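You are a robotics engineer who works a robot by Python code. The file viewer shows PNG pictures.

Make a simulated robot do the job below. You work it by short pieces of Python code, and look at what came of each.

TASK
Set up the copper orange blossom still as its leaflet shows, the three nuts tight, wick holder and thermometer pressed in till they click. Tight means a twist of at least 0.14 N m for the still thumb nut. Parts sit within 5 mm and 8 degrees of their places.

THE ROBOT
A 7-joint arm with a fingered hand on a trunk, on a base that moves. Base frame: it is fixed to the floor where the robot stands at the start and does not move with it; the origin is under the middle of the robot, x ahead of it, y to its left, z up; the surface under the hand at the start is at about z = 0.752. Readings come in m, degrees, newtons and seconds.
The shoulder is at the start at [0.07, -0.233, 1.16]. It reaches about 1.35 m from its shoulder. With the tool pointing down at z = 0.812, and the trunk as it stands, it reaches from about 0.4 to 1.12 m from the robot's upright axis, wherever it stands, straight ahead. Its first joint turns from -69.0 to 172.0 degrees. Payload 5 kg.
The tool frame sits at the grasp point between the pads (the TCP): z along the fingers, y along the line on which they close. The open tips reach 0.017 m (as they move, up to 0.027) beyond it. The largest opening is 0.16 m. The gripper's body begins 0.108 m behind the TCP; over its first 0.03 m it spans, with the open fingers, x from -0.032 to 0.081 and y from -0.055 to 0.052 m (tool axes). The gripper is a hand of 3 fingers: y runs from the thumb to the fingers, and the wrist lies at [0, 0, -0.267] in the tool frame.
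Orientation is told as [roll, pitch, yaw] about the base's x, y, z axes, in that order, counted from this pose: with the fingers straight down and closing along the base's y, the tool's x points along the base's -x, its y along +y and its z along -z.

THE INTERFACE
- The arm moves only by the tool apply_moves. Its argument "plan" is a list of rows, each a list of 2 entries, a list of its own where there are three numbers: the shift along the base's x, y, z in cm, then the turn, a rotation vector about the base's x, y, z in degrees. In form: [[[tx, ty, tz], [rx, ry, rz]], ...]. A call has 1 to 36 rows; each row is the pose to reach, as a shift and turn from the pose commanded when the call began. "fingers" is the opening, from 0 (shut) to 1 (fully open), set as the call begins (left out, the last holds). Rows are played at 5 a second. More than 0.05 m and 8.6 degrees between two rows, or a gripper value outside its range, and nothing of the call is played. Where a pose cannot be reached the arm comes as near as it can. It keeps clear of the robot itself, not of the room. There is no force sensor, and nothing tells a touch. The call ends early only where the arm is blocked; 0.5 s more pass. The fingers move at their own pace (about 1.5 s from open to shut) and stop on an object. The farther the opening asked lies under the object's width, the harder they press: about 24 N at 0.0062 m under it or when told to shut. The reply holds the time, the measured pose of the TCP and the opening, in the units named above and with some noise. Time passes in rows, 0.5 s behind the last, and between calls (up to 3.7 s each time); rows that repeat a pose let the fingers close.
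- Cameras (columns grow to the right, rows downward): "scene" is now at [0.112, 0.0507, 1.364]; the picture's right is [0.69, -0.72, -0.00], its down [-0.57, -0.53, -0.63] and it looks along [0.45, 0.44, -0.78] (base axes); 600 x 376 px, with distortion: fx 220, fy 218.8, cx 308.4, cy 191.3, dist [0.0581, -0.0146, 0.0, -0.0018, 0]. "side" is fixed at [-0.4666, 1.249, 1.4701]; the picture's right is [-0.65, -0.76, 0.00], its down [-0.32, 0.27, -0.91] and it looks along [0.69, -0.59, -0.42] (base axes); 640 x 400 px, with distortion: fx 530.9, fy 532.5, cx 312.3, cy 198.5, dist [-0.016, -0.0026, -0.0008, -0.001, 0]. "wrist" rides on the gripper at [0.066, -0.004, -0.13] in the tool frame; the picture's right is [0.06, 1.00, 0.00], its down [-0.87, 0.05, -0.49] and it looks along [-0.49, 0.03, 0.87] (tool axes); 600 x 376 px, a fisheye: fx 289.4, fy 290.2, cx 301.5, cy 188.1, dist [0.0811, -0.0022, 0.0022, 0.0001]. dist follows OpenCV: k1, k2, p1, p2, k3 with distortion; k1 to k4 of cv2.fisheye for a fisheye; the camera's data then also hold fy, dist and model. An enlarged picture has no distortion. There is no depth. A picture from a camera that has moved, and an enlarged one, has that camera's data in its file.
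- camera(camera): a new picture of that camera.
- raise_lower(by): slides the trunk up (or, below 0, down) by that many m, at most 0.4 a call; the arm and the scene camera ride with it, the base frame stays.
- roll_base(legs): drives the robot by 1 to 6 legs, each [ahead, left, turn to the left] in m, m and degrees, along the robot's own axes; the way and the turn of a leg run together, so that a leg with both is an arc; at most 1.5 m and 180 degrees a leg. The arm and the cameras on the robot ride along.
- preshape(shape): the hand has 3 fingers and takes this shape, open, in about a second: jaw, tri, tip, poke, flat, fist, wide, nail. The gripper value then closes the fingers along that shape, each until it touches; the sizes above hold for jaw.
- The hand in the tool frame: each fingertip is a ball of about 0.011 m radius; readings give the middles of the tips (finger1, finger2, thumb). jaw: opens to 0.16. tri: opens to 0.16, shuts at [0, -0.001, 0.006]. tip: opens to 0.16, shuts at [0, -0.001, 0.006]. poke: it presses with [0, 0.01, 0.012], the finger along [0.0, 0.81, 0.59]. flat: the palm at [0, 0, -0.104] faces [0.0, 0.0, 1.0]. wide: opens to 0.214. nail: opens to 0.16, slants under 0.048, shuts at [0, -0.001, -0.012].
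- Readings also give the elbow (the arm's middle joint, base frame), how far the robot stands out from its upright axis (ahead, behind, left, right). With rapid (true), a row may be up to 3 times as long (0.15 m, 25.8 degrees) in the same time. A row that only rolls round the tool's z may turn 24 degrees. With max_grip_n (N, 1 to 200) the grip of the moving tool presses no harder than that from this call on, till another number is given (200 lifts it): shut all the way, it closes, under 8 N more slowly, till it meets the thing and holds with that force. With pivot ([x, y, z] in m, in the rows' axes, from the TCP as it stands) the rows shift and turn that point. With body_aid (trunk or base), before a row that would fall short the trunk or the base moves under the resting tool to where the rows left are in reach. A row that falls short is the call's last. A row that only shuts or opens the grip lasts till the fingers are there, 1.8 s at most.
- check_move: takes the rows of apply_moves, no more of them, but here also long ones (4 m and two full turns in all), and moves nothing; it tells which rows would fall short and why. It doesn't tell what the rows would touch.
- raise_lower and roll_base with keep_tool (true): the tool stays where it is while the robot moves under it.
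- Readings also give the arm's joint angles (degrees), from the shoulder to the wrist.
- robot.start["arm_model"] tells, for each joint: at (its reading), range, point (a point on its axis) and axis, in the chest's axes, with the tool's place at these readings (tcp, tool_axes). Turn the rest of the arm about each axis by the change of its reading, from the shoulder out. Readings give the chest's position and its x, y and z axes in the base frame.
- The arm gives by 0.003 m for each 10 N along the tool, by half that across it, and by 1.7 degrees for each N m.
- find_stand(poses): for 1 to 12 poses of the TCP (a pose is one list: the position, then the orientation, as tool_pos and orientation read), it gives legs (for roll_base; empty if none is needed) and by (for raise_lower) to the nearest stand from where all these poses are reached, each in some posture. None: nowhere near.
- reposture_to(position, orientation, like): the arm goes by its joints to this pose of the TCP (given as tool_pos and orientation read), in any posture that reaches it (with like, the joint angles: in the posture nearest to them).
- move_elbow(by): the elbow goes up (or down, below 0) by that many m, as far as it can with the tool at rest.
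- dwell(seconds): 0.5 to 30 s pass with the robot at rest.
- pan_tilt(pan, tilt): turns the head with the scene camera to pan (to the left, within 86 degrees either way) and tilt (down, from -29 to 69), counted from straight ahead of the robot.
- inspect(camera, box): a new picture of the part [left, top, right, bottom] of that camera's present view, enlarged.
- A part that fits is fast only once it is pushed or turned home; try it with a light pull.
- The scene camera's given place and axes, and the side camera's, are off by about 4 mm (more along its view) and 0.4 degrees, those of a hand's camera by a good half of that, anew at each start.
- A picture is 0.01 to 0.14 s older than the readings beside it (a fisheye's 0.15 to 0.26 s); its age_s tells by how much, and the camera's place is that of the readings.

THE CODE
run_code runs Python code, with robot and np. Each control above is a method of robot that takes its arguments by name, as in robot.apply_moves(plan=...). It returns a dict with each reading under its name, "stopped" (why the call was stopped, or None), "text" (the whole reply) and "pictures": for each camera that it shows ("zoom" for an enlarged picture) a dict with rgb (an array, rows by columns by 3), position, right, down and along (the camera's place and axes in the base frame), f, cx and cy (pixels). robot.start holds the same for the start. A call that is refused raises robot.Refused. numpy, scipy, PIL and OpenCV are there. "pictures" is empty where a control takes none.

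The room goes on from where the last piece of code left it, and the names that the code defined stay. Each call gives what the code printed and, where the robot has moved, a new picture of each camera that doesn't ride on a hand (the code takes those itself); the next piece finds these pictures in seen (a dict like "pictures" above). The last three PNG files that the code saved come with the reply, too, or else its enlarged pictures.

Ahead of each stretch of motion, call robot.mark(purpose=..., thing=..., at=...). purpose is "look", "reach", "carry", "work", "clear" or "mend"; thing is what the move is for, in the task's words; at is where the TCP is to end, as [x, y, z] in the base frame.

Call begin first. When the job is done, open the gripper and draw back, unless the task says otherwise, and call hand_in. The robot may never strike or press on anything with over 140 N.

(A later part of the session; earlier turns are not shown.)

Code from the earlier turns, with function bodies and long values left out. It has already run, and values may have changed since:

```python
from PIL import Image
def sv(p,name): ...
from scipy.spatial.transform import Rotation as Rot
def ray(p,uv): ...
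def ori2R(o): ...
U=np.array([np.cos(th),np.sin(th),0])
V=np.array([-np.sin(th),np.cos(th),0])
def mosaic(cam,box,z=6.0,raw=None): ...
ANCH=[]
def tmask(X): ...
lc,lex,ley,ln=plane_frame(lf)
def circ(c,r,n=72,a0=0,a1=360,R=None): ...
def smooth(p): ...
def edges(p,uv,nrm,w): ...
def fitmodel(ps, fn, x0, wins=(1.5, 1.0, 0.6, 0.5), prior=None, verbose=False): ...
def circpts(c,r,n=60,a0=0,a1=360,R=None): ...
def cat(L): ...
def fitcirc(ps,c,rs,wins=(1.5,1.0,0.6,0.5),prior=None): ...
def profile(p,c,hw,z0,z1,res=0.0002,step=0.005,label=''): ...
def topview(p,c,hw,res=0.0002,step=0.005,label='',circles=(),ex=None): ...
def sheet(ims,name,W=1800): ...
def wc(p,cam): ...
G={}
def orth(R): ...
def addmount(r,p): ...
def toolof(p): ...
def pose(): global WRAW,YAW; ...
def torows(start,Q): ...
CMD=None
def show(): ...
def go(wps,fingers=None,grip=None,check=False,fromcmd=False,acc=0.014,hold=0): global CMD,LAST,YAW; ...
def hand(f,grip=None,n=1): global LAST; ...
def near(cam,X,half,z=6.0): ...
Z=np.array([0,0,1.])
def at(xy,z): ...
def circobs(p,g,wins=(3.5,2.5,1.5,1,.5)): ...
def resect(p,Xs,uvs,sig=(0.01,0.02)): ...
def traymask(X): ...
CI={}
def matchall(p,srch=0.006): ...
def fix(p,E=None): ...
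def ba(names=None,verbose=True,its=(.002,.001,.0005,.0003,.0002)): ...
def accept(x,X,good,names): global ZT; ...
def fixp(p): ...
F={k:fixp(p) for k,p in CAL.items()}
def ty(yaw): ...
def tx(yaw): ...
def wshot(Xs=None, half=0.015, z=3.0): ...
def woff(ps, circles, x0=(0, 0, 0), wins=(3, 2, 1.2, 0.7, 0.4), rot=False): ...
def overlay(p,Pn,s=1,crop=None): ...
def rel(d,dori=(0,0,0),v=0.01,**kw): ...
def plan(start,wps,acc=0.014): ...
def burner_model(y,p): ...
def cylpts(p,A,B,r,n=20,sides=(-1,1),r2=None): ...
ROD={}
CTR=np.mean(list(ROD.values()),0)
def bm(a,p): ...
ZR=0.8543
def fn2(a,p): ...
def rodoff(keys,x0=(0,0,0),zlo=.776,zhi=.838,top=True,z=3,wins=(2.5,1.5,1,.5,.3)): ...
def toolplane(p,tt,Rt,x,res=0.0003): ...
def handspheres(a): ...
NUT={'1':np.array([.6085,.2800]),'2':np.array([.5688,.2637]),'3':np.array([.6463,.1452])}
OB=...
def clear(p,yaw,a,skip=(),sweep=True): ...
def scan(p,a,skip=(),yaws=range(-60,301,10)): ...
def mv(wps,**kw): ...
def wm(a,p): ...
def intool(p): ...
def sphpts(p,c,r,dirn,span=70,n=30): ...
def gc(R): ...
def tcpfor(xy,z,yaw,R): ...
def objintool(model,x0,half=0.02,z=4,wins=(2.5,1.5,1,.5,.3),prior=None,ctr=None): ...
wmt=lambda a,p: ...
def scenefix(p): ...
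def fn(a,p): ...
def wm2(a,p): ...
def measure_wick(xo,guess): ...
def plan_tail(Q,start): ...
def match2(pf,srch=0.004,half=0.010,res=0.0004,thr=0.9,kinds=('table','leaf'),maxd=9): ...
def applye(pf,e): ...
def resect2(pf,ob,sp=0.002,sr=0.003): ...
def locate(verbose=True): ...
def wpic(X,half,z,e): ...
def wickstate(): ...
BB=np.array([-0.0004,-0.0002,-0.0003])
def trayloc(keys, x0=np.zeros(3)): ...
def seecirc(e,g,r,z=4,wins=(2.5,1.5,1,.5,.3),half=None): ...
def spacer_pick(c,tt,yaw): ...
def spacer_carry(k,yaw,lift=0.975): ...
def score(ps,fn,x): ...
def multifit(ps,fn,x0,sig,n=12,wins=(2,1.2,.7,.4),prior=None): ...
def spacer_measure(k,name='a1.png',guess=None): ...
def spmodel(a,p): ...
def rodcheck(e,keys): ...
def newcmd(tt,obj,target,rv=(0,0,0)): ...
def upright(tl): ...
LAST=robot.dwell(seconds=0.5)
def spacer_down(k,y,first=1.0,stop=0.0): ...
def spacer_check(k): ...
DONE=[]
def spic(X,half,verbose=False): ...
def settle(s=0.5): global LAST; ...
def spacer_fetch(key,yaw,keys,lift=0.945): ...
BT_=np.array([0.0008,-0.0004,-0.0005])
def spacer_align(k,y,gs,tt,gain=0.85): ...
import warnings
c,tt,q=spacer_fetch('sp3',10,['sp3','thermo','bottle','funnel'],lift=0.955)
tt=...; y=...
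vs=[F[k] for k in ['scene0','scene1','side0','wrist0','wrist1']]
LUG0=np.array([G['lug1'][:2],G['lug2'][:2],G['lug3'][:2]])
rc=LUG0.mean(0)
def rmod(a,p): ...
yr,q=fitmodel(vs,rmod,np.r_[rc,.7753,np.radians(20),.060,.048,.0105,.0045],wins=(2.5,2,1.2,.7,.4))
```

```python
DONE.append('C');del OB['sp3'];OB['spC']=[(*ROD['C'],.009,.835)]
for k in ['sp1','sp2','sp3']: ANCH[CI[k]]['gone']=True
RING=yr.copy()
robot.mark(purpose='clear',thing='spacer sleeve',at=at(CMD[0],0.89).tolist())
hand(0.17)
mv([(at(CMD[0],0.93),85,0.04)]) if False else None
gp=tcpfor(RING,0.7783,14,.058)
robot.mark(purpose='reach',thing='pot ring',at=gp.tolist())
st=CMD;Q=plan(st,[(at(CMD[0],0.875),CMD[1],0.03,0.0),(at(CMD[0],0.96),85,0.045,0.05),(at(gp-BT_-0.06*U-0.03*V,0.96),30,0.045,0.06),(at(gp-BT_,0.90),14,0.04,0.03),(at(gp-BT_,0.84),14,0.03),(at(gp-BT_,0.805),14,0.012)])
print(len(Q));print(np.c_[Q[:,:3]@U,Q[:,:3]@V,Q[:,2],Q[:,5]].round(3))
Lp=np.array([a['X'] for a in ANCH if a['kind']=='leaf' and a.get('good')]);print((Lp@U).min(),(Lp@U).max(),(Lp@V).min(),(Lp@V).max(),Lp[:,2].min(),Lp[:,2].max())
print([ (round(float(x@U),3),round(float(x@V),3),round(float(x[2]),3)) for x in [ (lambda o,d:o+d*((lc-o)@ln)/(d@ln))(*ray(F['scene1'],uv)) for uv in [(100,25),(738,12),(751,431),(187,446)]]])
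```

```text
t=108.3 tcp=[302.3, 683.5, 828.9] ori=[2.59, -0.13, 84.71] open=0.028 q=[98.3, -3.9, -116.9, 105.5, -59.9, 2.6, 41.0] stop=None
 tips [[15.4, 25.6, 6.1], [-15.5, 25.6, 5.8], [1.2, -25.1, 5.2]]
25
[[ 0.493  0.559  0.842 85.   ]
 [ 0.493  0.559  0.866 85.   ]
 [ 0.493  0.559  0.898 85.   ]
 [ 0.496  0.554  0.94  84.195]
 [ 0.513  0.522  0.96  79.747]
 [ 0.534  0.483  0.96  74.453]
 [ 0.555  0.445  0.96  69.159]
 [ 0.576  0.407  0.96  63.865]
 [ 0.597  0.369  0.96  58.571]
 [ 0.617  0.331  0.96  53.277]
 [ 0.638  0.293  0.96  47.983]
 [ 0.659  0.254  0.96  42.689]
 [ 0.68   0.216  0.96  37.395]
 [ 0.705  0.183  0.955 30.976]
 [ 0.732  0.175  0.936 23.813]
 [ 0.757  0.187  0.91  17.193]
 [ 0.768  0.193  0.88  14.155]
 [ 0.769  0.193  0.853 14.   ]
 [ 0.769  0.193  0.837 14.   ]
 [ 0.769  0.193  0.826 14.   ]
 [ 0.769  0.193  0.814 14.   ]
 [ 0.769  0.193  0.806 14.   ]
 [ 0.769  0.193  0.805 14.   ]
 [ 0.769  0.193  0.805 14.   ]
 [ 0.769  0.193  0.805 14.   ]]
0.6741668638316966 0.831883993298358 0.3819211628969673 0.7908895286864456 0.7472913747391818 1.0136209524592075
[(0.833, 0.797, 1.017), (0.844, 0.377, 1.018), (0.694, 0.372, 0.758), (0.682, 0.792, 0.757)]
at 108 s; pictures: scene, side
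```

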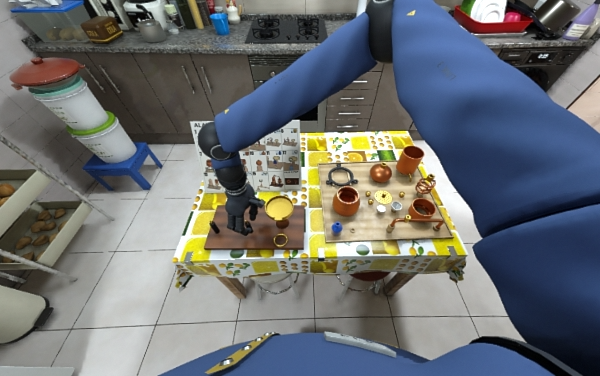

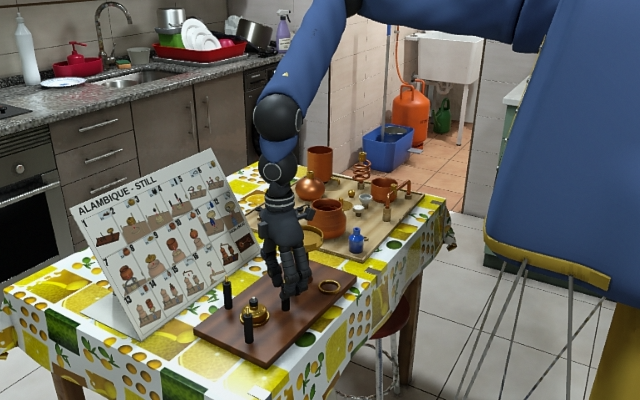

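```python
print(clear(CMD[0],CMD[1],0.078,('spC','rods')))
mv([(at(CMD[0],0.96),85,0.04,0.05),(at(gp-BT_,0.96),14,0.045,0.06),(at(gp-BT_,0.84),14,0.035),(at(gp-BT_,0.803),14,0.012)],fingers=0.83)
print(LAST['fingertips'])
e,tt,Rt=trayloc(['lug1','lug2','lug3'])
def rmod2(a,p,vis=None):
    # a: centre of top face (3), lug angle, tilt x, tilt y
    Rr=Rot.from_rotvec(np.cross(Z,[a[4],a[5],1.])).as_matrix();L=[circpts(a[:3],.0578,90,R=Rr),circpts(a[:3],.0473,90,R=Rr)]
    for j in range(3):
        an=a[3]+j*2*np.pi/3;c=a[:3]+Rr@(0.0719*np.array([np.cos(an),np.sin(an),0]));L+=[circpts(c,.0108,24,np.degrees(an)-120,np.degrees(an)+120,R=Rr),circpts(c,.0044,16,R=Rr)]
    return cat(L)
pw=applye(fix(mosaic('wrist',[150,0,470,290],z=3)),e)
y,q=fitmodel([pw],lambda a,p:rmod2(np.r_[a[0],a[1],RING[2],a[2],0,0],p),[RING[0],RING[1],RING[3]]);print(y[:2]*1000,np.degrees(y[2]),q)
overlay(pw,rmod2(np.r_[y[0],y[1],RING[2],y[2],0,0],pw)[0]).save('a1.png')
```

```text
(np.float64(28.9), 'dish')
t=113.5 tcp=[675.1, 417.2, 801.4] ori=[0.09, 0.19, 14.15] open=0.1318 q=[95.4, 26.4, -120.9, 89.1, -61.6, 5.2, 66.5] stop=None
 rows 24 err mm [-0.18  1.91 -1.62] deg [0.09 0.19 0.15]
[[0.0155, 0.0765, 0.0061], [-0.0154, 0.0775, 0.006], [-0.0003, -0.0788, 0.0058]]
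located [675.64 414.66 802.27] [ 0.12  0.28 14.21] (61, 58, 0.09) sd [0.06 0.05 0.05] bias [ 0.32 -0.63 -0.73] vs read [ 0.5  -2.54  0.89]
[675.163  416.2666] 20.008674004008334 (0.086, 0.87, 281)
at 113 s; pictures: scene, side, a1.png
```

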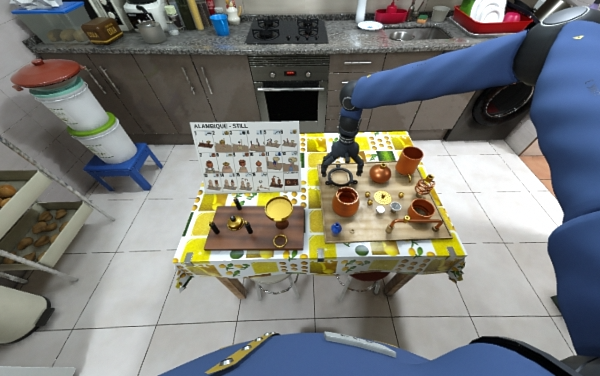

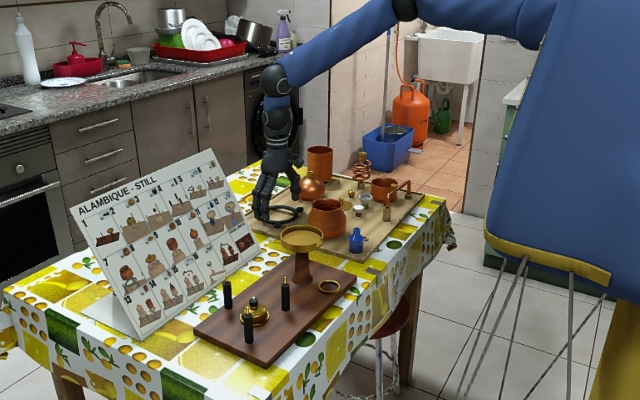

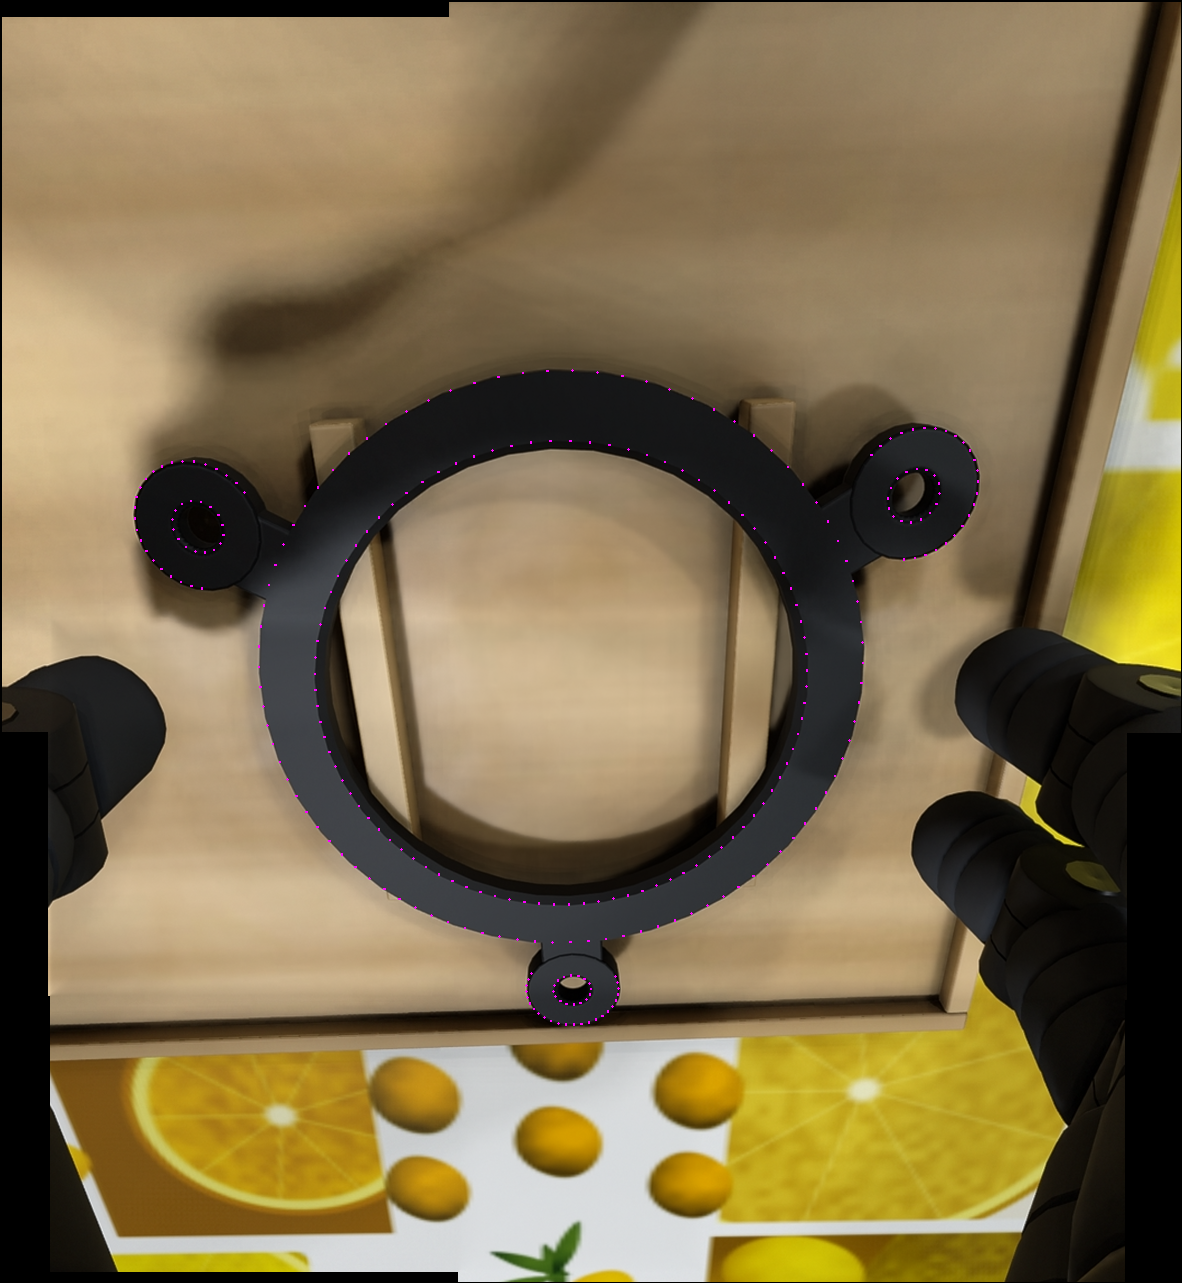

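```python
gp=tcpfor(y,0.7782,14,.058);b=tt-CMD[0]
mv([(at(gp-b,0.79),14,0.012,0.004),(gp-b,14,0.008)])
e,tt,Rt=trayloc(['lug1','lug2','lug3']);print((tt-gp)*1000)
if abs(tt[2]-gp[2])<0.0011 and np.linalg.norm((tt-gp)[:2])<0.002:
    hand(0,grip=20)
    e,tt,Rt=trayloc([])
pw=applye(fix(mosaic('wrist',[120,0,500,310],z=3)),e)
yr,q=fitmodel([pw],rmod2,np.r_[y[0],y[1],RING[2],y[2],0,0]);print(yr[:3]*1000,np.degrees(yr[3:]),q,Rt.T@(yr[:3]-tt)*1000)
sheet([overlay(pw,rmod2(yr,pw)[0],0.7),Image.fromarray(near('side',RING[:3],(0.09,0.09,0.03))['rgb'])],'a1.png')
```

```text
t=114.7 tcp=[677.0, 416.9, 777.7] ori=[0.09, 0.26, 14.22] open=0.1318 q=[93.6, 25.9, -121.1, 87.7, -60.6, 4.3, 65.8] stop=None
 rows 6 err mm [ 1.1   1.31 -1.22] deg [0.09 0.26 0.22]
located [675.99 415.53 778.54] [ 0.12  0.33 14.21] (41, 39, 0.1) sd [0.04 0.05 0.06] bias [ 0.11 -0.09 -0.38] vs read [-0.99 -1.4   0.83]
[-0.2088  0.5397  0.3435]
t=116.5 tcp=[677.2, 417.0, 778.0] ori=[0.08, 0.24, 14.23] open=0.1053 q=[93.6, 25.9, -121.1, 87.7, -60.7, 4.3, 65.8] stop=None
 tips [[15.2, 61.6, 6.1], [-15.2, 61.7, 6.2], [-0.2, -68.0, 4.9]]
located [676.14 415.78 778.85] [ 0.08  0.27 14.21] (38, 37, 0.09) sd [0.05 0.05 0.06] bias [ 0.26  0.16 -0.08] vs read [-1.08 -1.26  0.81]
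[675.2656 414.5814 775.5629] [19.8789  0.0562  0.0949] (0.059, 0.93, 272) [ 1.1303 -0.9533  3.2897]
at 116 s; pictures: scene, side, a1.png
```

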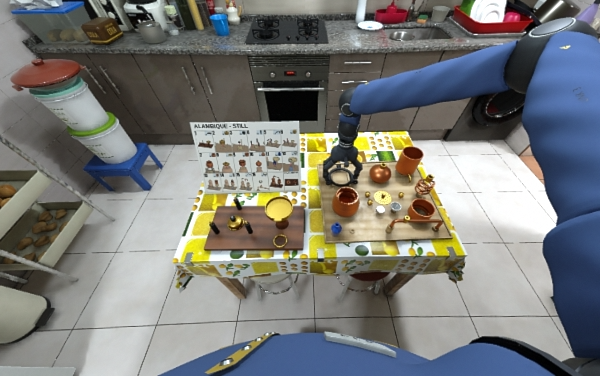

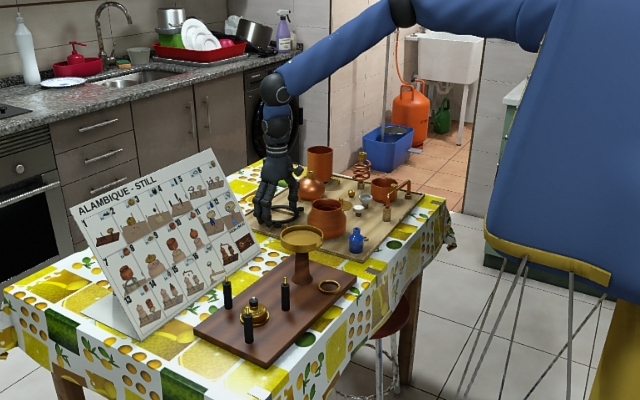

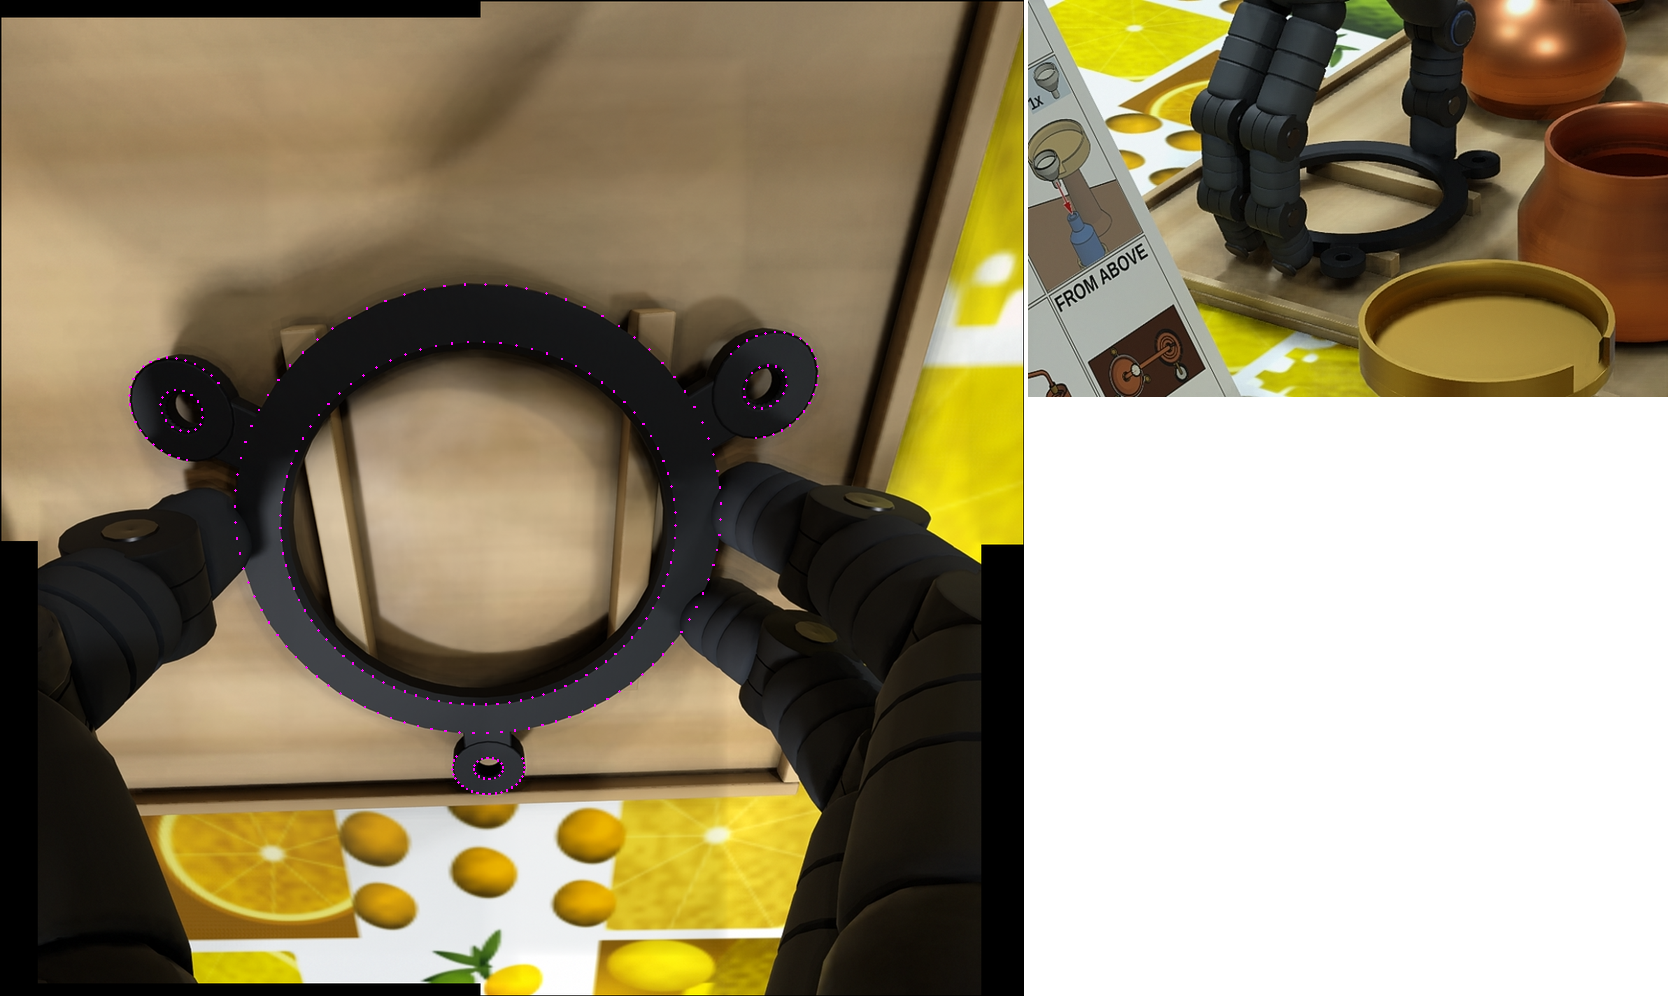

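```python
RT=Rt.T@(yr[:3]-tt)
oo=np.array([0,0,11.4]);hv=at(CTR,0.8653)-ori2R(oo)@RT
robot.mark(purpose='carry',thing='pot ring',at=at(hv,0.844).tolist())
mv([(at(CMD[0],0.80),14,0.01)])
t,o=pose();pw=fix(mosaic('wrist',[120,0,500,310],z=2));Rt=ori2R(o)
y2,q=fitmodel([pw],rmod2,np.r_[t+Rt@RT,yr[3],0,0]);print(np.degrees(y2[3:]),q,Rt.T@(y2[:3]-t)*1000)
if q[1]>0.7 and np.linalg.norm(Rt.T@(y2[:3]-t)-RT)<0.0015:
    mv([(at(CMD[0],0.90),14,0.03,0.04),(at(0.63*U+0.25*V,0.95),13,0.04,0.08),(at(hv-BB,0.95),oo,0.04,0.04),(hv-BB,oo,0.018)],acc=0.009);settle()
    e,tt,Rt=locate()
    pw=applye(fix(mosaic('wrist',[120,0,500,310],z=3)),e);psd=fix(near('side',at(CTR,.855),(0.095,0.095,0.02)));pc=spic(at(CTR,.855),(0.095,0.095,0.02))
    g=np.r_[tt+Rt@RT,np.radians(17.2),0,0]
    for ps in ([pw],[psd,pc],[pw,psd,pc]):
        yr,q=fitmodel(ps,rmod2,g,wins=(2,1.5,1,.6,.4));print((yr[:3]-at(CTR,ZR+.006))*1000,np.degrees(yr[3:]),q,Rt.T@(yr[:3]-tt)*1000)
    sheet([overlay(pw,rmod2(yr,pw)[0],0.7),overlay(psd,rmod2(yr,psd)[0]),overlay(pc,rmod2(yr,pc)[0],2,40)],'a1.png')
```

```text
t=117.7 tcp=[677.8, 417.1, 799.4] ori=[0.15, 0.29, 14.18] open=0.1044 q=[95.7, 26.2, -121.3, 89.2, -61.3, 5.5, 66.7] stop=None
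 rows 6 err mm [ 1.9   1.48 -0.63] deg [0.15 0.29 0.18]
[19.8816  0.1783 -0.0801] (0.06, 0.9, 269) [ 1.2202 -0.869   3.6245]
t=123.4 tcp=[310.8, 755.0, 867.8] ori=[0.23, 0.16, 11.47] open=0.1043 q=[98.9, -8.9, -112.1, 97.5, -65.5, 5.6, 112.4] stop=None
 rows 26 err mm [ 0.11  0.89 -1.05] deg [0.23 0.16 0.07]
located [310.82 752.25 869.01] [ 0.2   0.24 11.48] (48, 41, 0.07) sd [0.09 0.08 0.09] bias [ 0.1  -1.84  0.12] vs read [-0.29 -2.    0.92]
[ 0.3621 -1.5255  4.9692] [17.1689  0.1742 -0.1925] (0.057, 0.96, 252) [ 1.2256 -0.822   3.7399]
[ 0.2605 -1.663   4.459 ] [17.1725  0.1034 -0.2079] (0.116, 0.74, 398) [ 1.3504 -0.9383  4.2501]
[ 0.3487 -1.5794  4.587 ] [17.2299 -0.1675 -0.355 ] (0.133, 0.74, 654) [ 1.2478 -0.8735  4.122 ]
at 124 s; pictures: scene, side, a1.png
```

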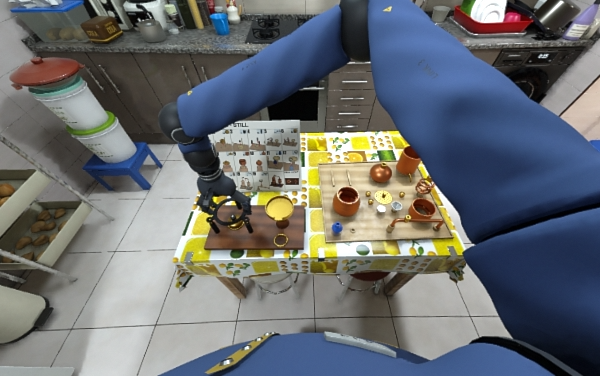

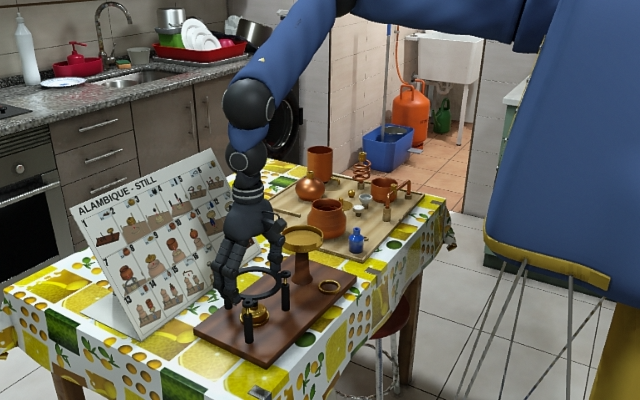

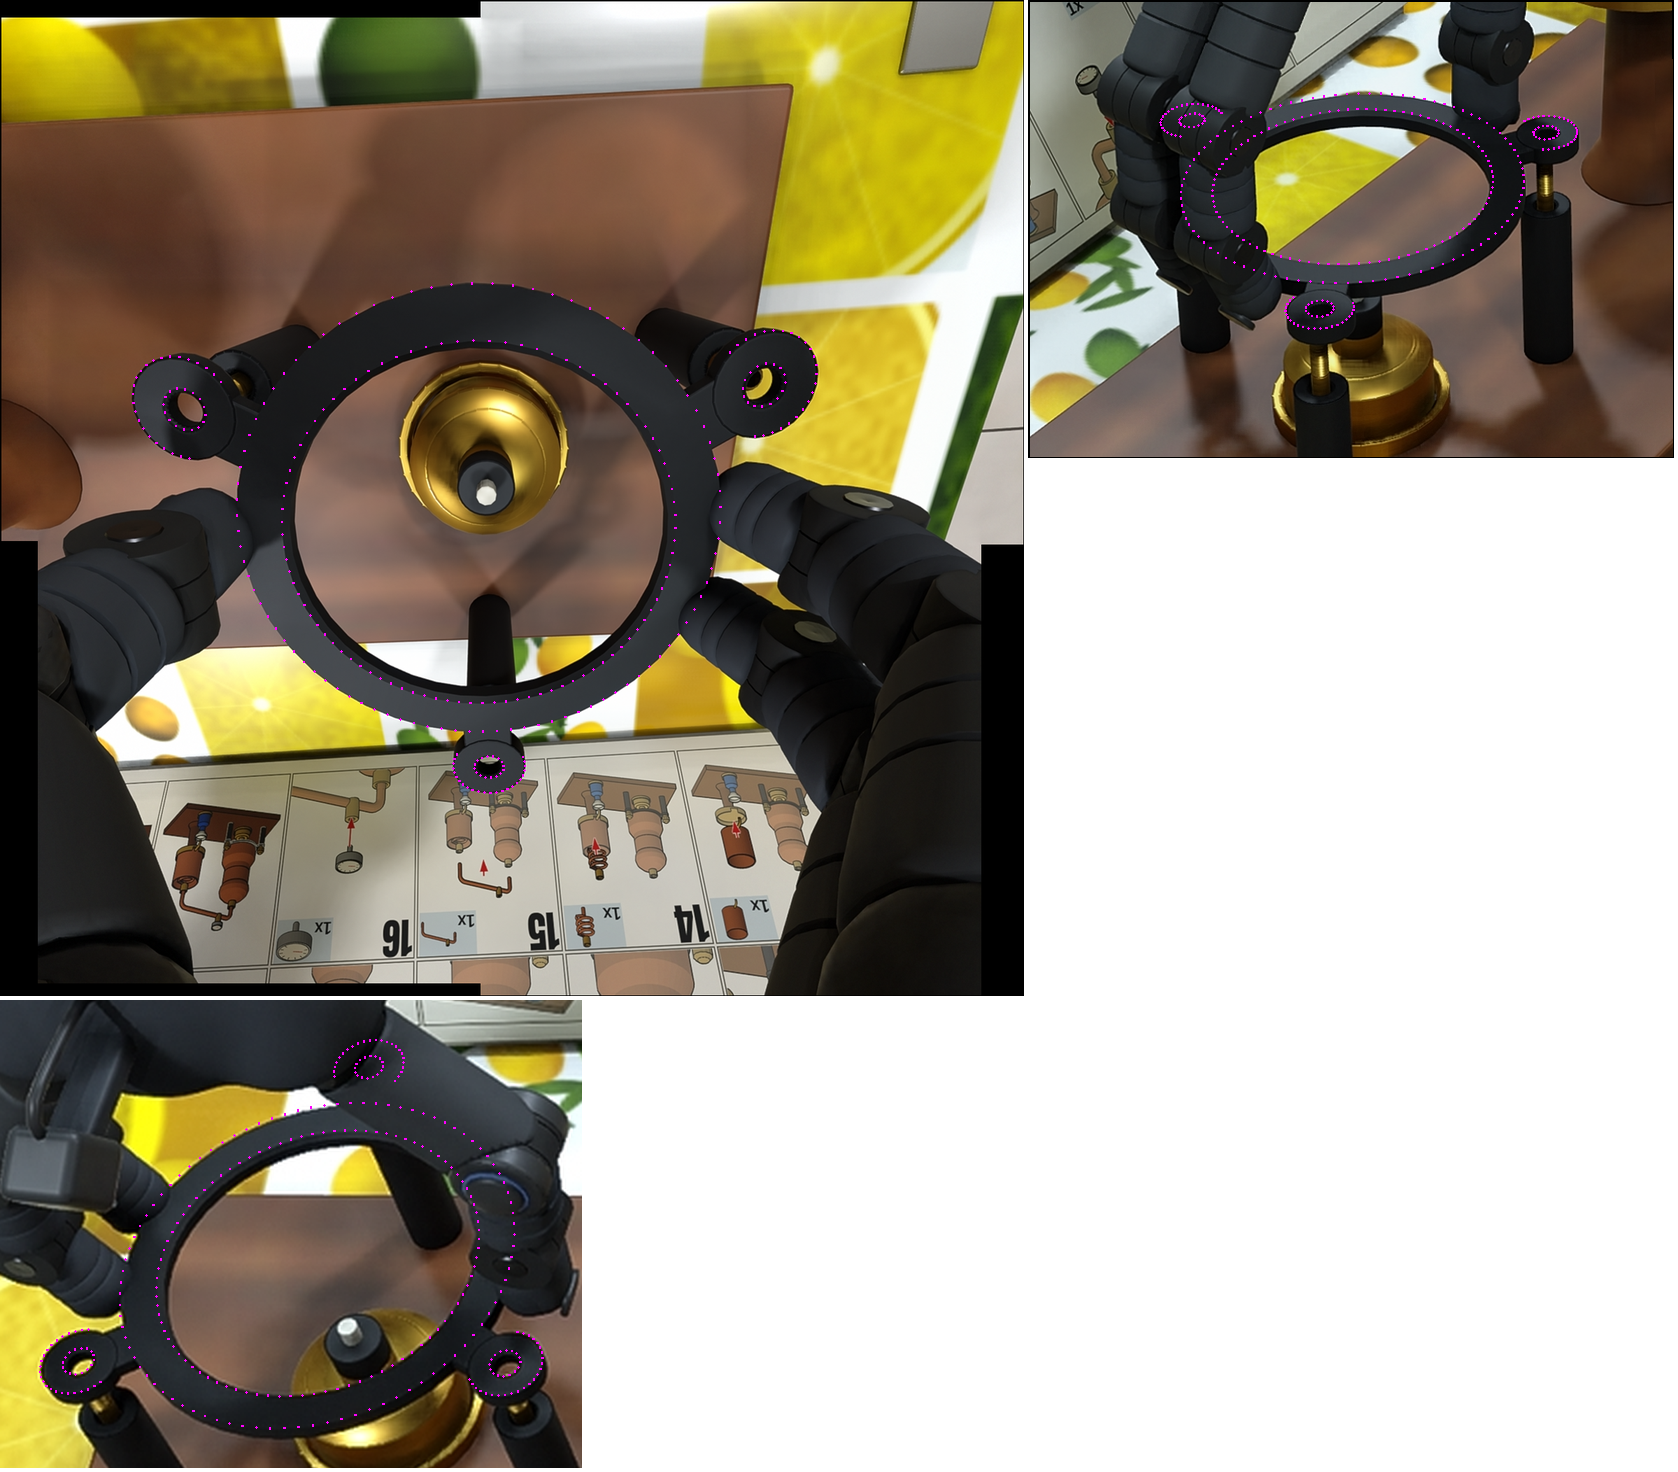

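```python
def ringstate(name='a1.png'):
    e,tt,Rt=locate();z=tt[2]-0.004
    pw=applye(fix(mosaic('wrist',[120,0,500,310],z=3)),e);psd=fix(near('side',at(CTR,z-.005),(0.095,0.095,0.02)));pc=spic(at(CTR,z),(0.095,0.095,0.02))
    g=np.r_[tt+Rt@RT,np.radians(17.2),0,0];out=[]
    for ps in ([pw],[psd,pc]):
        yr,q=fitmodel(ps,rmod2,g,wins=(2,1.5,1,.6,.4));print((yr[:3]-at(CTR,0))*1000,np.degrees(yr[3:]),q,Rt.T@(yr[:3]-tt)*1000);out.append(yr)
    sheet([overlay(pw,rmod2(out[0],pw)[0],0.7),Image.fromarray(psd['rgb'])],name);return np.mean(out,0)
RT=np.array([0.00125,-0.00085,0.0039])
rel([-0.0003,0.0016,-0.003],v=0.004)
yr=ringstate()
if np.linalg.norm(yr[:2]-CTR)<0.0011 and abs(np.degrees(yr[3])-17.2)<0.4:
    d=np.r_[CTR-yr[:2],0];c=CMD[0]+d
    mv([(c-0.001*Z,CMD[1],0.003),(c-0.006*Z,CMD[1],0.004),(c-(yr[2]-0.8407)*Z,CMD[1],0.006)])
    yr=ringstate()
```

```text
t=124.9 tcp=[310.3, 755.3, 865.8] ori=[0.29, 0.2, 11.45] open=0.1043 q=[98.6, -9.1, -112.2, 97.2, -65.4, 5.4, 112.3] stop=None
 rows 4 err mm [-0.11 -0.41 -0.1 ] deg [0.29 0.2  0.05]
located [310.03 753.83 865.43] [ 0.17  0.21 11.46] (64, 54, 0.1) sd [0.05 0.05 0.06] bias [-0.39 -1.86 -0.46] vs read [-0.28 -1.44 -0.36]
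[ -0.4301   0.0561 861.6837] [17.1441  0.1323 -0.1685] (0.054, 0.95, 250) [ 1.2281 -0.8234  3.7452]
[ -0.3645  -0.0736 861.4926] [17.1721  0.117  -0.2164] (0.124, 0.75, 401) [ 1.1888 -0.9642  3.9356]
t=126.6 tcp=[311.9, 756.9, 844.9] ori=[0.2, 0.15, 11.4] open=0.1043 q=[97.1, -9.5, -113.3, 96.1, -64.9, 4.3, 111.6] stop=None
 rows 8 err mm [ 1.06  1.24 -0.06] deg [ 0.2   0.15 -0.  ]
located [310.73 754.16 845.06] [ 0.11  0.2  11.49] (47, 39, 0.09) sd [0.06 0.06 0.08] bias [-0.09 -1.54  0.06] vs read [-1.15 -2.78  0.12]
[  0.2586   0.4285 841.4824] [17.1847  0.0709  0.0686] (0.054, 0.95, 248) [ 1.2372 -0.7713  3.5782]
[  0.1554   0.4778 841.3935] [17.21    0.0257  0.0681] (0.117, 0.73, 364) [ 1.3282 -0.7026  3.6676]
at 127 s; pictures: scene, side, a1.png
```

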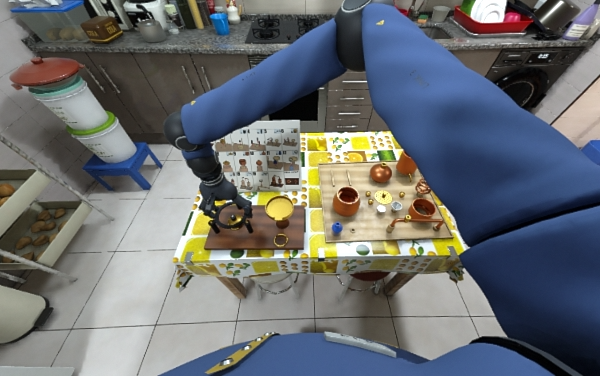

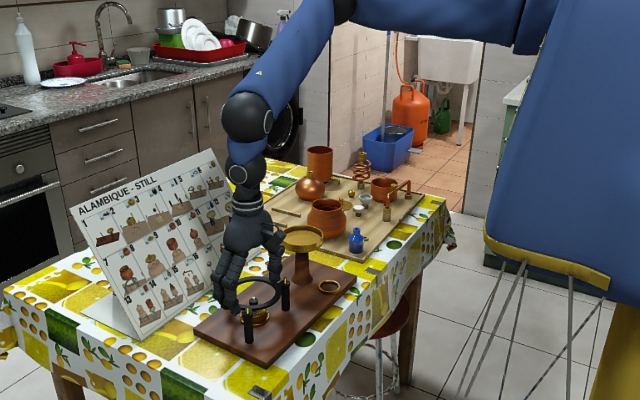

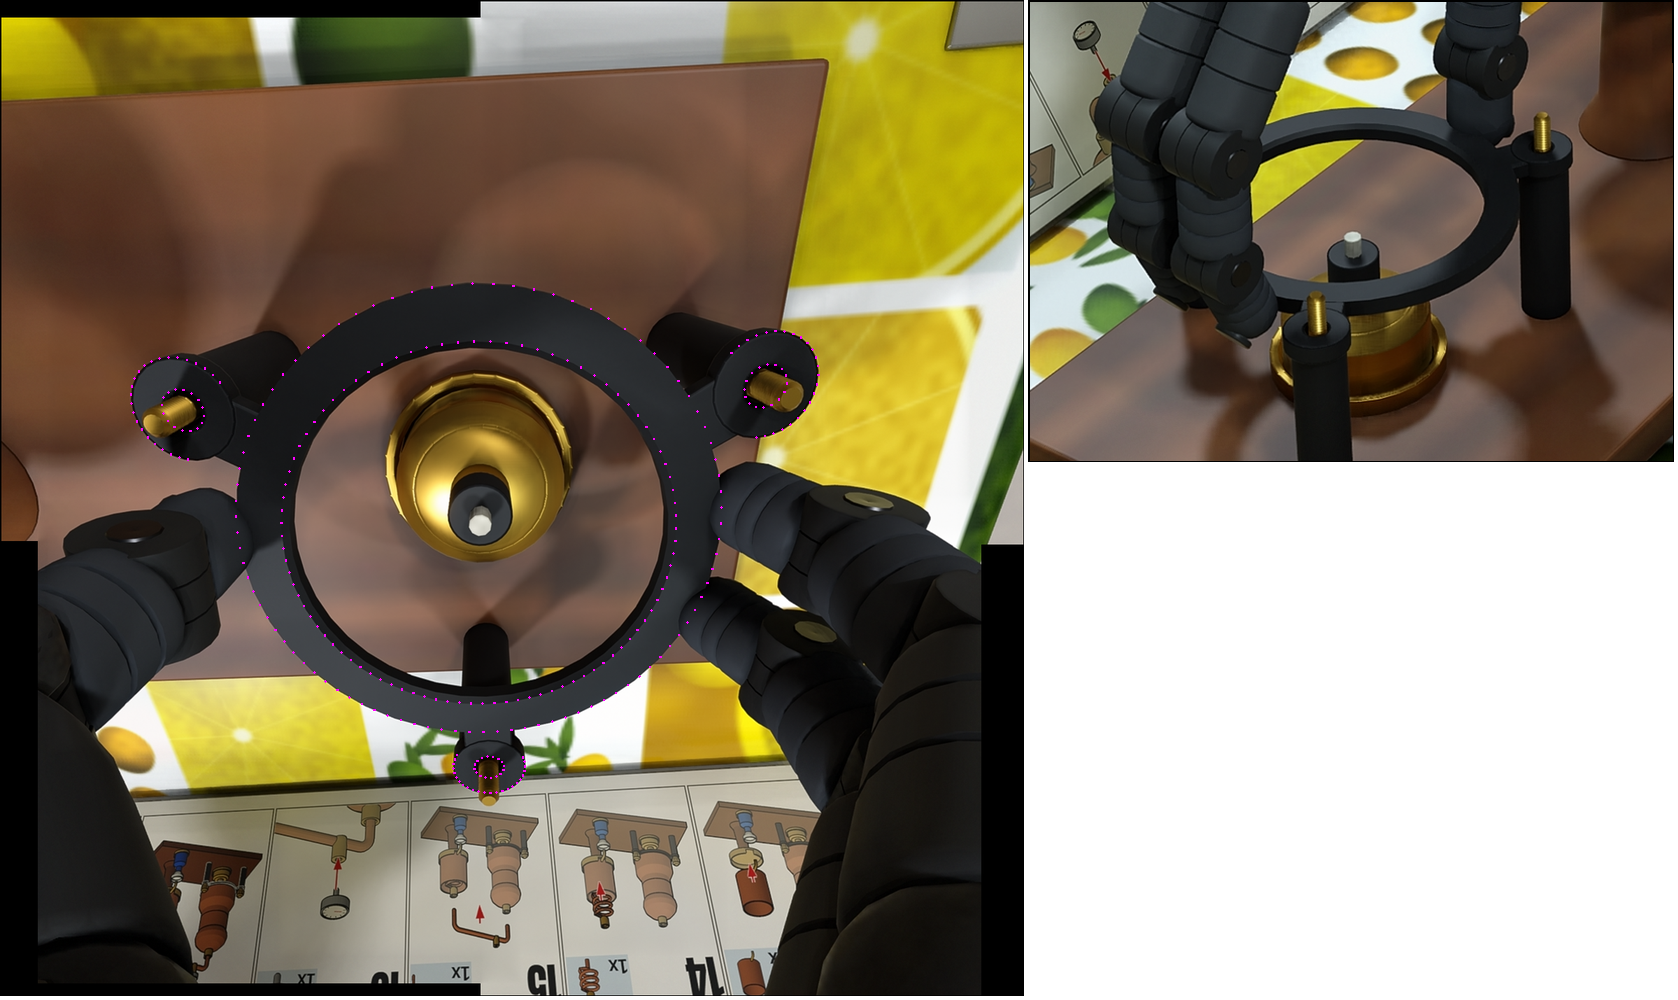

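```python
robot.mark(purpose='clear',thing='pot ring',at=at(CMD[0],0.9).tolist())
hand(0.8)
del OB['ring']
for k in ['lug1','lug2','lug3']: ANCH[CI[k]]['gone']=True
OB['ringB']=[(*(CTR+0.052*np.array([np.cos(a),np.sin(a)])),.006,.8414) for a in np.radians(np.arange(0,360,8))]
ps=[fix(near('side',at(NUT['3'],.77),0.02)),spic(at(NUT['3'],.77),0.02),spic(at(NUT['1'],.77),0.02),F['wrist0'],F['wrist1'],F['wrist2'],F['scene0']]
def nutmodel(a,p,lo=.0075,hi=.017):
    B=a[:3];return cylpts(p,B+lo*Z,B+hi*Z,.011,12)
for k in NUT:
    vs=[F['wrist0'],F['wrist1'],F['wrist2'],F['scene0'],F['scene1']]+([ps[0]] if k=='3' else [])
    y,q=multifit(vs,lambda a,p:cylpts(p,at(a,.767),at(a,.7765),a[2],12),np.r_[NUT[k],.011],[.0007,.0007,.0001],n=6,wins=(1.5,1,.6,.4));print(k,y*1000,q);NUT[k]=y[:2];OB['nut'+k]=[(*y[:2],.0112,.784)]
sheet([profile(p,at(NUT[k],.77),0.018,0.75,0.792,res=0.0001) for p,k in [(ps[0],'3'),(F['wrist1'],'3'),(F['wrist1'],'1'),(F['wrist0'],'1')]]+[topview(F['wrist0'],at(NUT[k],.777),0.016,res=0.0001,circles=[.011]) for k in '123'],'a1.png')
for k in NUT:
    print(k,' '.join(f"{yw_}:{clear(tcpfor(NUT[k],0.7788,yw_,.011),yw_,0.027,('nut'+k,))[0]:.0f}" for yw_ in range(-40,301,10)))
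for k in 'ABC':
    print(k,' '.join(f"{yw_}:{clear(tcpfor(ROD[k],0.861,yw_,.011),yw_,0.027,('rods','ringB','sp'+k))[0]:.0f}" for yw_ in range(-40,301,20)))
```

```text
t=128.3 tcp=[311.3, 757.4, 845.0] ori=[0.25, 0.2, 11.53] open=0.1283 q=[97.1, -9.4, -113.3, 96.2, -64.8, 4.3, 111.6] stop=None
 tips [[15.6, 74.8, 7.2], [-15.2, 74.7, 6.1], [0.0, -75.9, 5.4]]
1 [608.9403 281.4225  11.0727] (0.68, 0.066, 0.9, 96)
2 [569.8898 265.4635  10.9938] (0.59, 0.137, 0.91, 94)
3 [648.2134 144.1021  10.9203] (0.63, 0.091, 0.84, 120)
1 -40:-3 -30:2 -20:-0 -10:-1 0:-1 10:-1 20:-1 30:-1 40:0 50:0 60:-4 70:-9 80:-12 90:-12 100:-11 110:-7 120:-9 130:-12 140:-12 150:-12 160:-8 170:-3 180:-0 190:1 200:-0 210:-1 220:-3 230:-4 240:-1 250:0 260:-2 270:-8 280:-12 290:-12 300:-12
2 -40:-12 -30:-12 -20:-8 -10:-4 0:-8 10:-9 20:-7 30:-7 40:-9 50:-9 60:-6 70:-1 80:-2 90:-8 100:-12 110:-12 120:-12 130:-10 140:-7 150:-8 160:-11 170:-11 180:-10 190:-9 200:-14 210:-14 220:-10 230:-3 240:-4 250:-9 260:-12 270:-12 280:-11 290:-7 300:-9
3 -40:-5 -30:-2 -20:4 -10:-7 0:-17 10:-17 20:-17 30:-17 40:-17 50:-10 60:1 70:5 80:7 90:5 100:1 110:-3 120:-3 130:-1 140:-2 150:-4 160:-7 170:-14 180:-14 190:-14 200:-14 210:-14 220:-14 230:-14 240:-12 250:-3 260:6 270:14 280:8 290:1 300:-4
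A -40:48 -20:51 0:42 20:34 40:30 60:31 80:37 100:45 120:55 140:47 160:40 180:35 200:34 220:36 240:35 260:33 280:35 300:40
B -40:37 -20:45 0:55 20:47 40:40 60:35 80:34 100:36 120:35 140:33 160:35 180:40 200:48 220:51 240:42 260:34 280:30 300:31
C -40:34 -20:36 0:22 20:11 40:9 60:17 80:32 100:49 120:42 140:34 160:27 180:15 200:11 220:13 240:12 260:20 280:34 300:35
at 128 s; pictures: scene, side, a1.png
```

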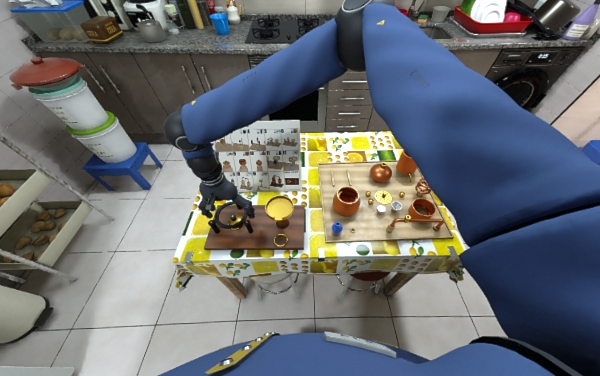

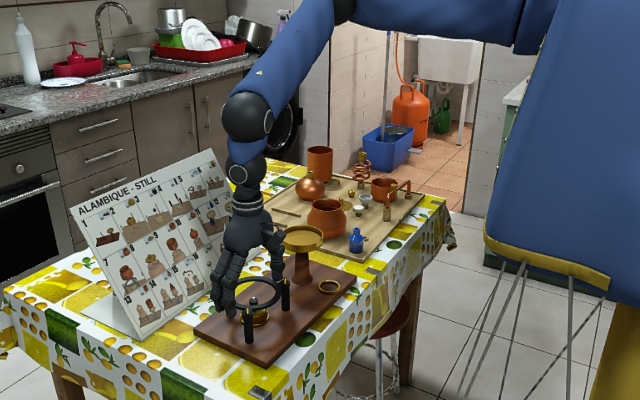

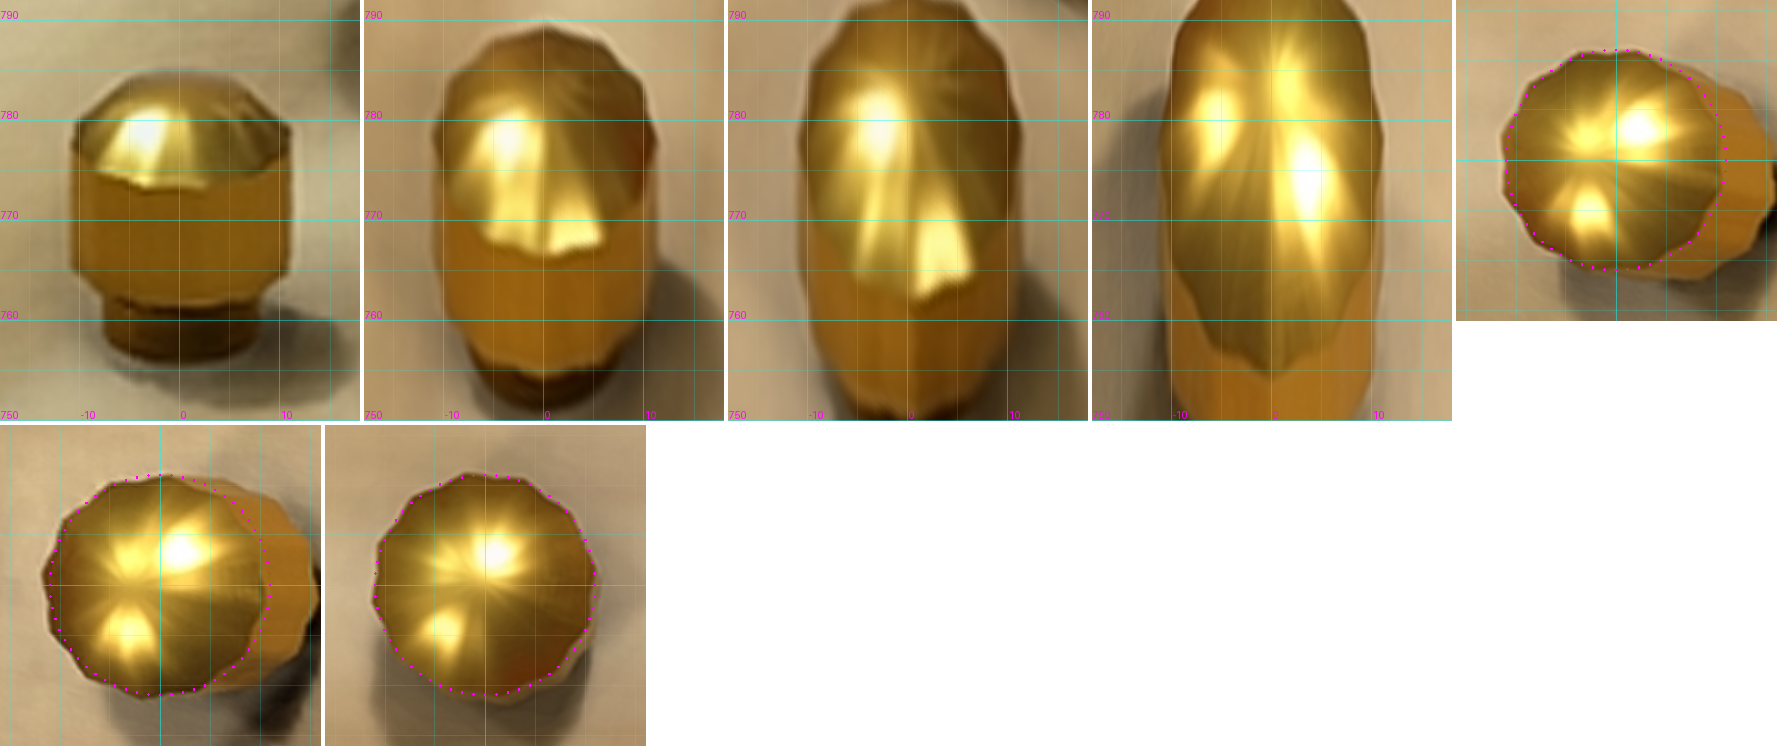

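```python
print([a['X'].round(4).tolist() for a in ANCH if a['kind']=='sieve' and a.get('good')])
vs=[F[k] for k in ['scene0','scene1','wrist0','wrist1']]
y,q=fitmodel(vs,lambda a,p:cat([circpts(a[:3],a[3],80),circpts(at(a,a[4]),a[5],24)]),[.6197,.2162,.762,.0375,.7865,.005],wins=(2,1.5,1,.6,.4));print(y*1000,q);SIEVE=y
OB['sieve']=[(*y[:2],y[3],y[2]),(*y[:2],.007,.7865)]
def scan2(xy,z,R,a,skip,yaws):
    print(' '.join(f"{yw_}:{c[0]:.0f}{c[1][:3]}" for yw_ in yaws for c in [clear(tcpfor(xy,z,yw_,R),yw_,a,skip)]))
scan2(NUT['3'],.780,.011,.025,('nut3',),range(55,146,5))
scan2(NUT['1'],.780,.011,.025,('nut1',),range(-40,251,10))
scan2(NUT['2'],.780,.011,.025,('nut1','nut2'),range(-40,251,10))
```

```text
[[0.6399, 0.2237, 0.7625], [0.6452, 0.202, 0.7626], [0.6206, 0.2382, 0.7624]]
[619.6473 216.4488 761.9624  37.2545 786.2869   4.7426] (0.086, 0.8, 400)
55:-5coi 60:1coi 65:6coi 70:7sie 75:8sie 80:9sie 85:9coi 90:6coi 95:4coi 100:2col 105:0col 110:-1col 115:-2col 120:-2col 125:-1col 130:0col 135:1col 140:-0col 145:-2col
-40:-3nut -30:3nut -20:1sie -10:1sie 0:0sie 10:0sie 20:0sie 30:1sie 40:2sie 50:-0nut 60:-4nut 70:-9nut 80:-12nut 90:-12nut 100:-9nut 110:-5nut 120:-7nut 130:-11nut 140:-12nut 150:-12nut 160:-8nut 170:-3nut 180:1nut 190:4sie 200:2sie 210:1sie 220:-2pot 230:-2pot 240:0sie 250:1sie
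-40:-9the -30:-9the -20:-6the -10:-3pot 0:-6pot 10:-7pot 20:-6pot 30:-5pot 40:-7pot 50:-7pot 60:-5pot 70:-0pot 80:4the 90:-1the 100:-5the 110:-8the 120:-9the 130:-8the 140:-5the 150:-6the 160:-9the 170:-10the 180:-8the 190:-8pot 200:-12pot 210:-13pot 220:-9pot 230:-2pot 240:3sie 250:2sie
at 128 s; pictures: none, as the robot has not moved
```

```python
def nut_see(e,xy,z=.778):
    pw=wpic(at(xy,z-.003),0.016,4,e);hdg=np.degrees(np.arctan2(*(pw['position'][:2]-xy)[::-1]))
    fn=lambda a,p:cat([circpts(at(a,z),.0111,48),circpts(at(a,z-.012),.0111,16,hdg-60,hdg+60)])
    y,q=multifit([pw],fn,xy,[.0005,.0005],n=4,wins=(1.5,1,.6,.5));print('nut',y*1000,q,(y-xy)*1000);return y,q,overlay(pw,fn(y,pw)[0])
gp=tcpfor(NUT['3'],0.7797,80,.011)
mv([(at(CMD[0],0.885),CMD[1],0.03)])
robot.mark(purpose='reach',thing='still thumb nut',at=gp.tolist())
mv([(at(CMD[0],0.96),15,0.04,0.05),(at(gp-BT_,0.96),80,0.045,0.05),(at(gp-BT_,0.87),80,0.03),(at(gp-BT_,0.812),80,0.012)],fingers=0.18)
e,tt,Rt=trayloc(['thermo','funnel']);print(LAST['fingertips'])
y,q,im=nut_see(e,NUT['3'])
sheet([im,Image.fromarray(WRAW['rgb']),Image.fromarray(near('side',tt,0.06)['rgb'])],'a1.png')
```

```text
t=129.5 tcp=[310.5, 755.6, 884.6] ori=[0.29, 0.2, 11.49] open=0.1284 q=[99.7, -8.8, -111.2, 97.7, -66.2, 6.4, 112.5] stop=None
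 rows 6 err mm [-0.32 -0.07 -0.41] deg [0.29 0.2  0.09]
t=136.2 tcp=[652.3, 145.0, 810.8] ori=[0.11, 0.33, 79.98] open=0.0293 q=[99.2, 52.7, -123.5, 103.3, -63.7, -0.7, -13.2] stop=None
 rows 29 err mm [ 0.96  0.46 -1.17] deg [ 0.11  0.33 -0.02]
located [648.39 147.76 809.94] [-0.22  0.23 79.41] (7, 6, 0.06) sd [0.34 0.12 0.24] bias [-2.91  3.23 -2.06] vs read [-3.87  2.77 -0.88]
[[0.0151, 0.0251, 0.0062], [-0.0151, 0.0253, 0.0066], [0.0006, -0.0267, 0.0047]]
nut [647.4224 143.832 ] (0.18, 0.129, 0.7, 33) [-0.791  -0.2701]
at 136 s; pictures: scene, side, a1.png
```

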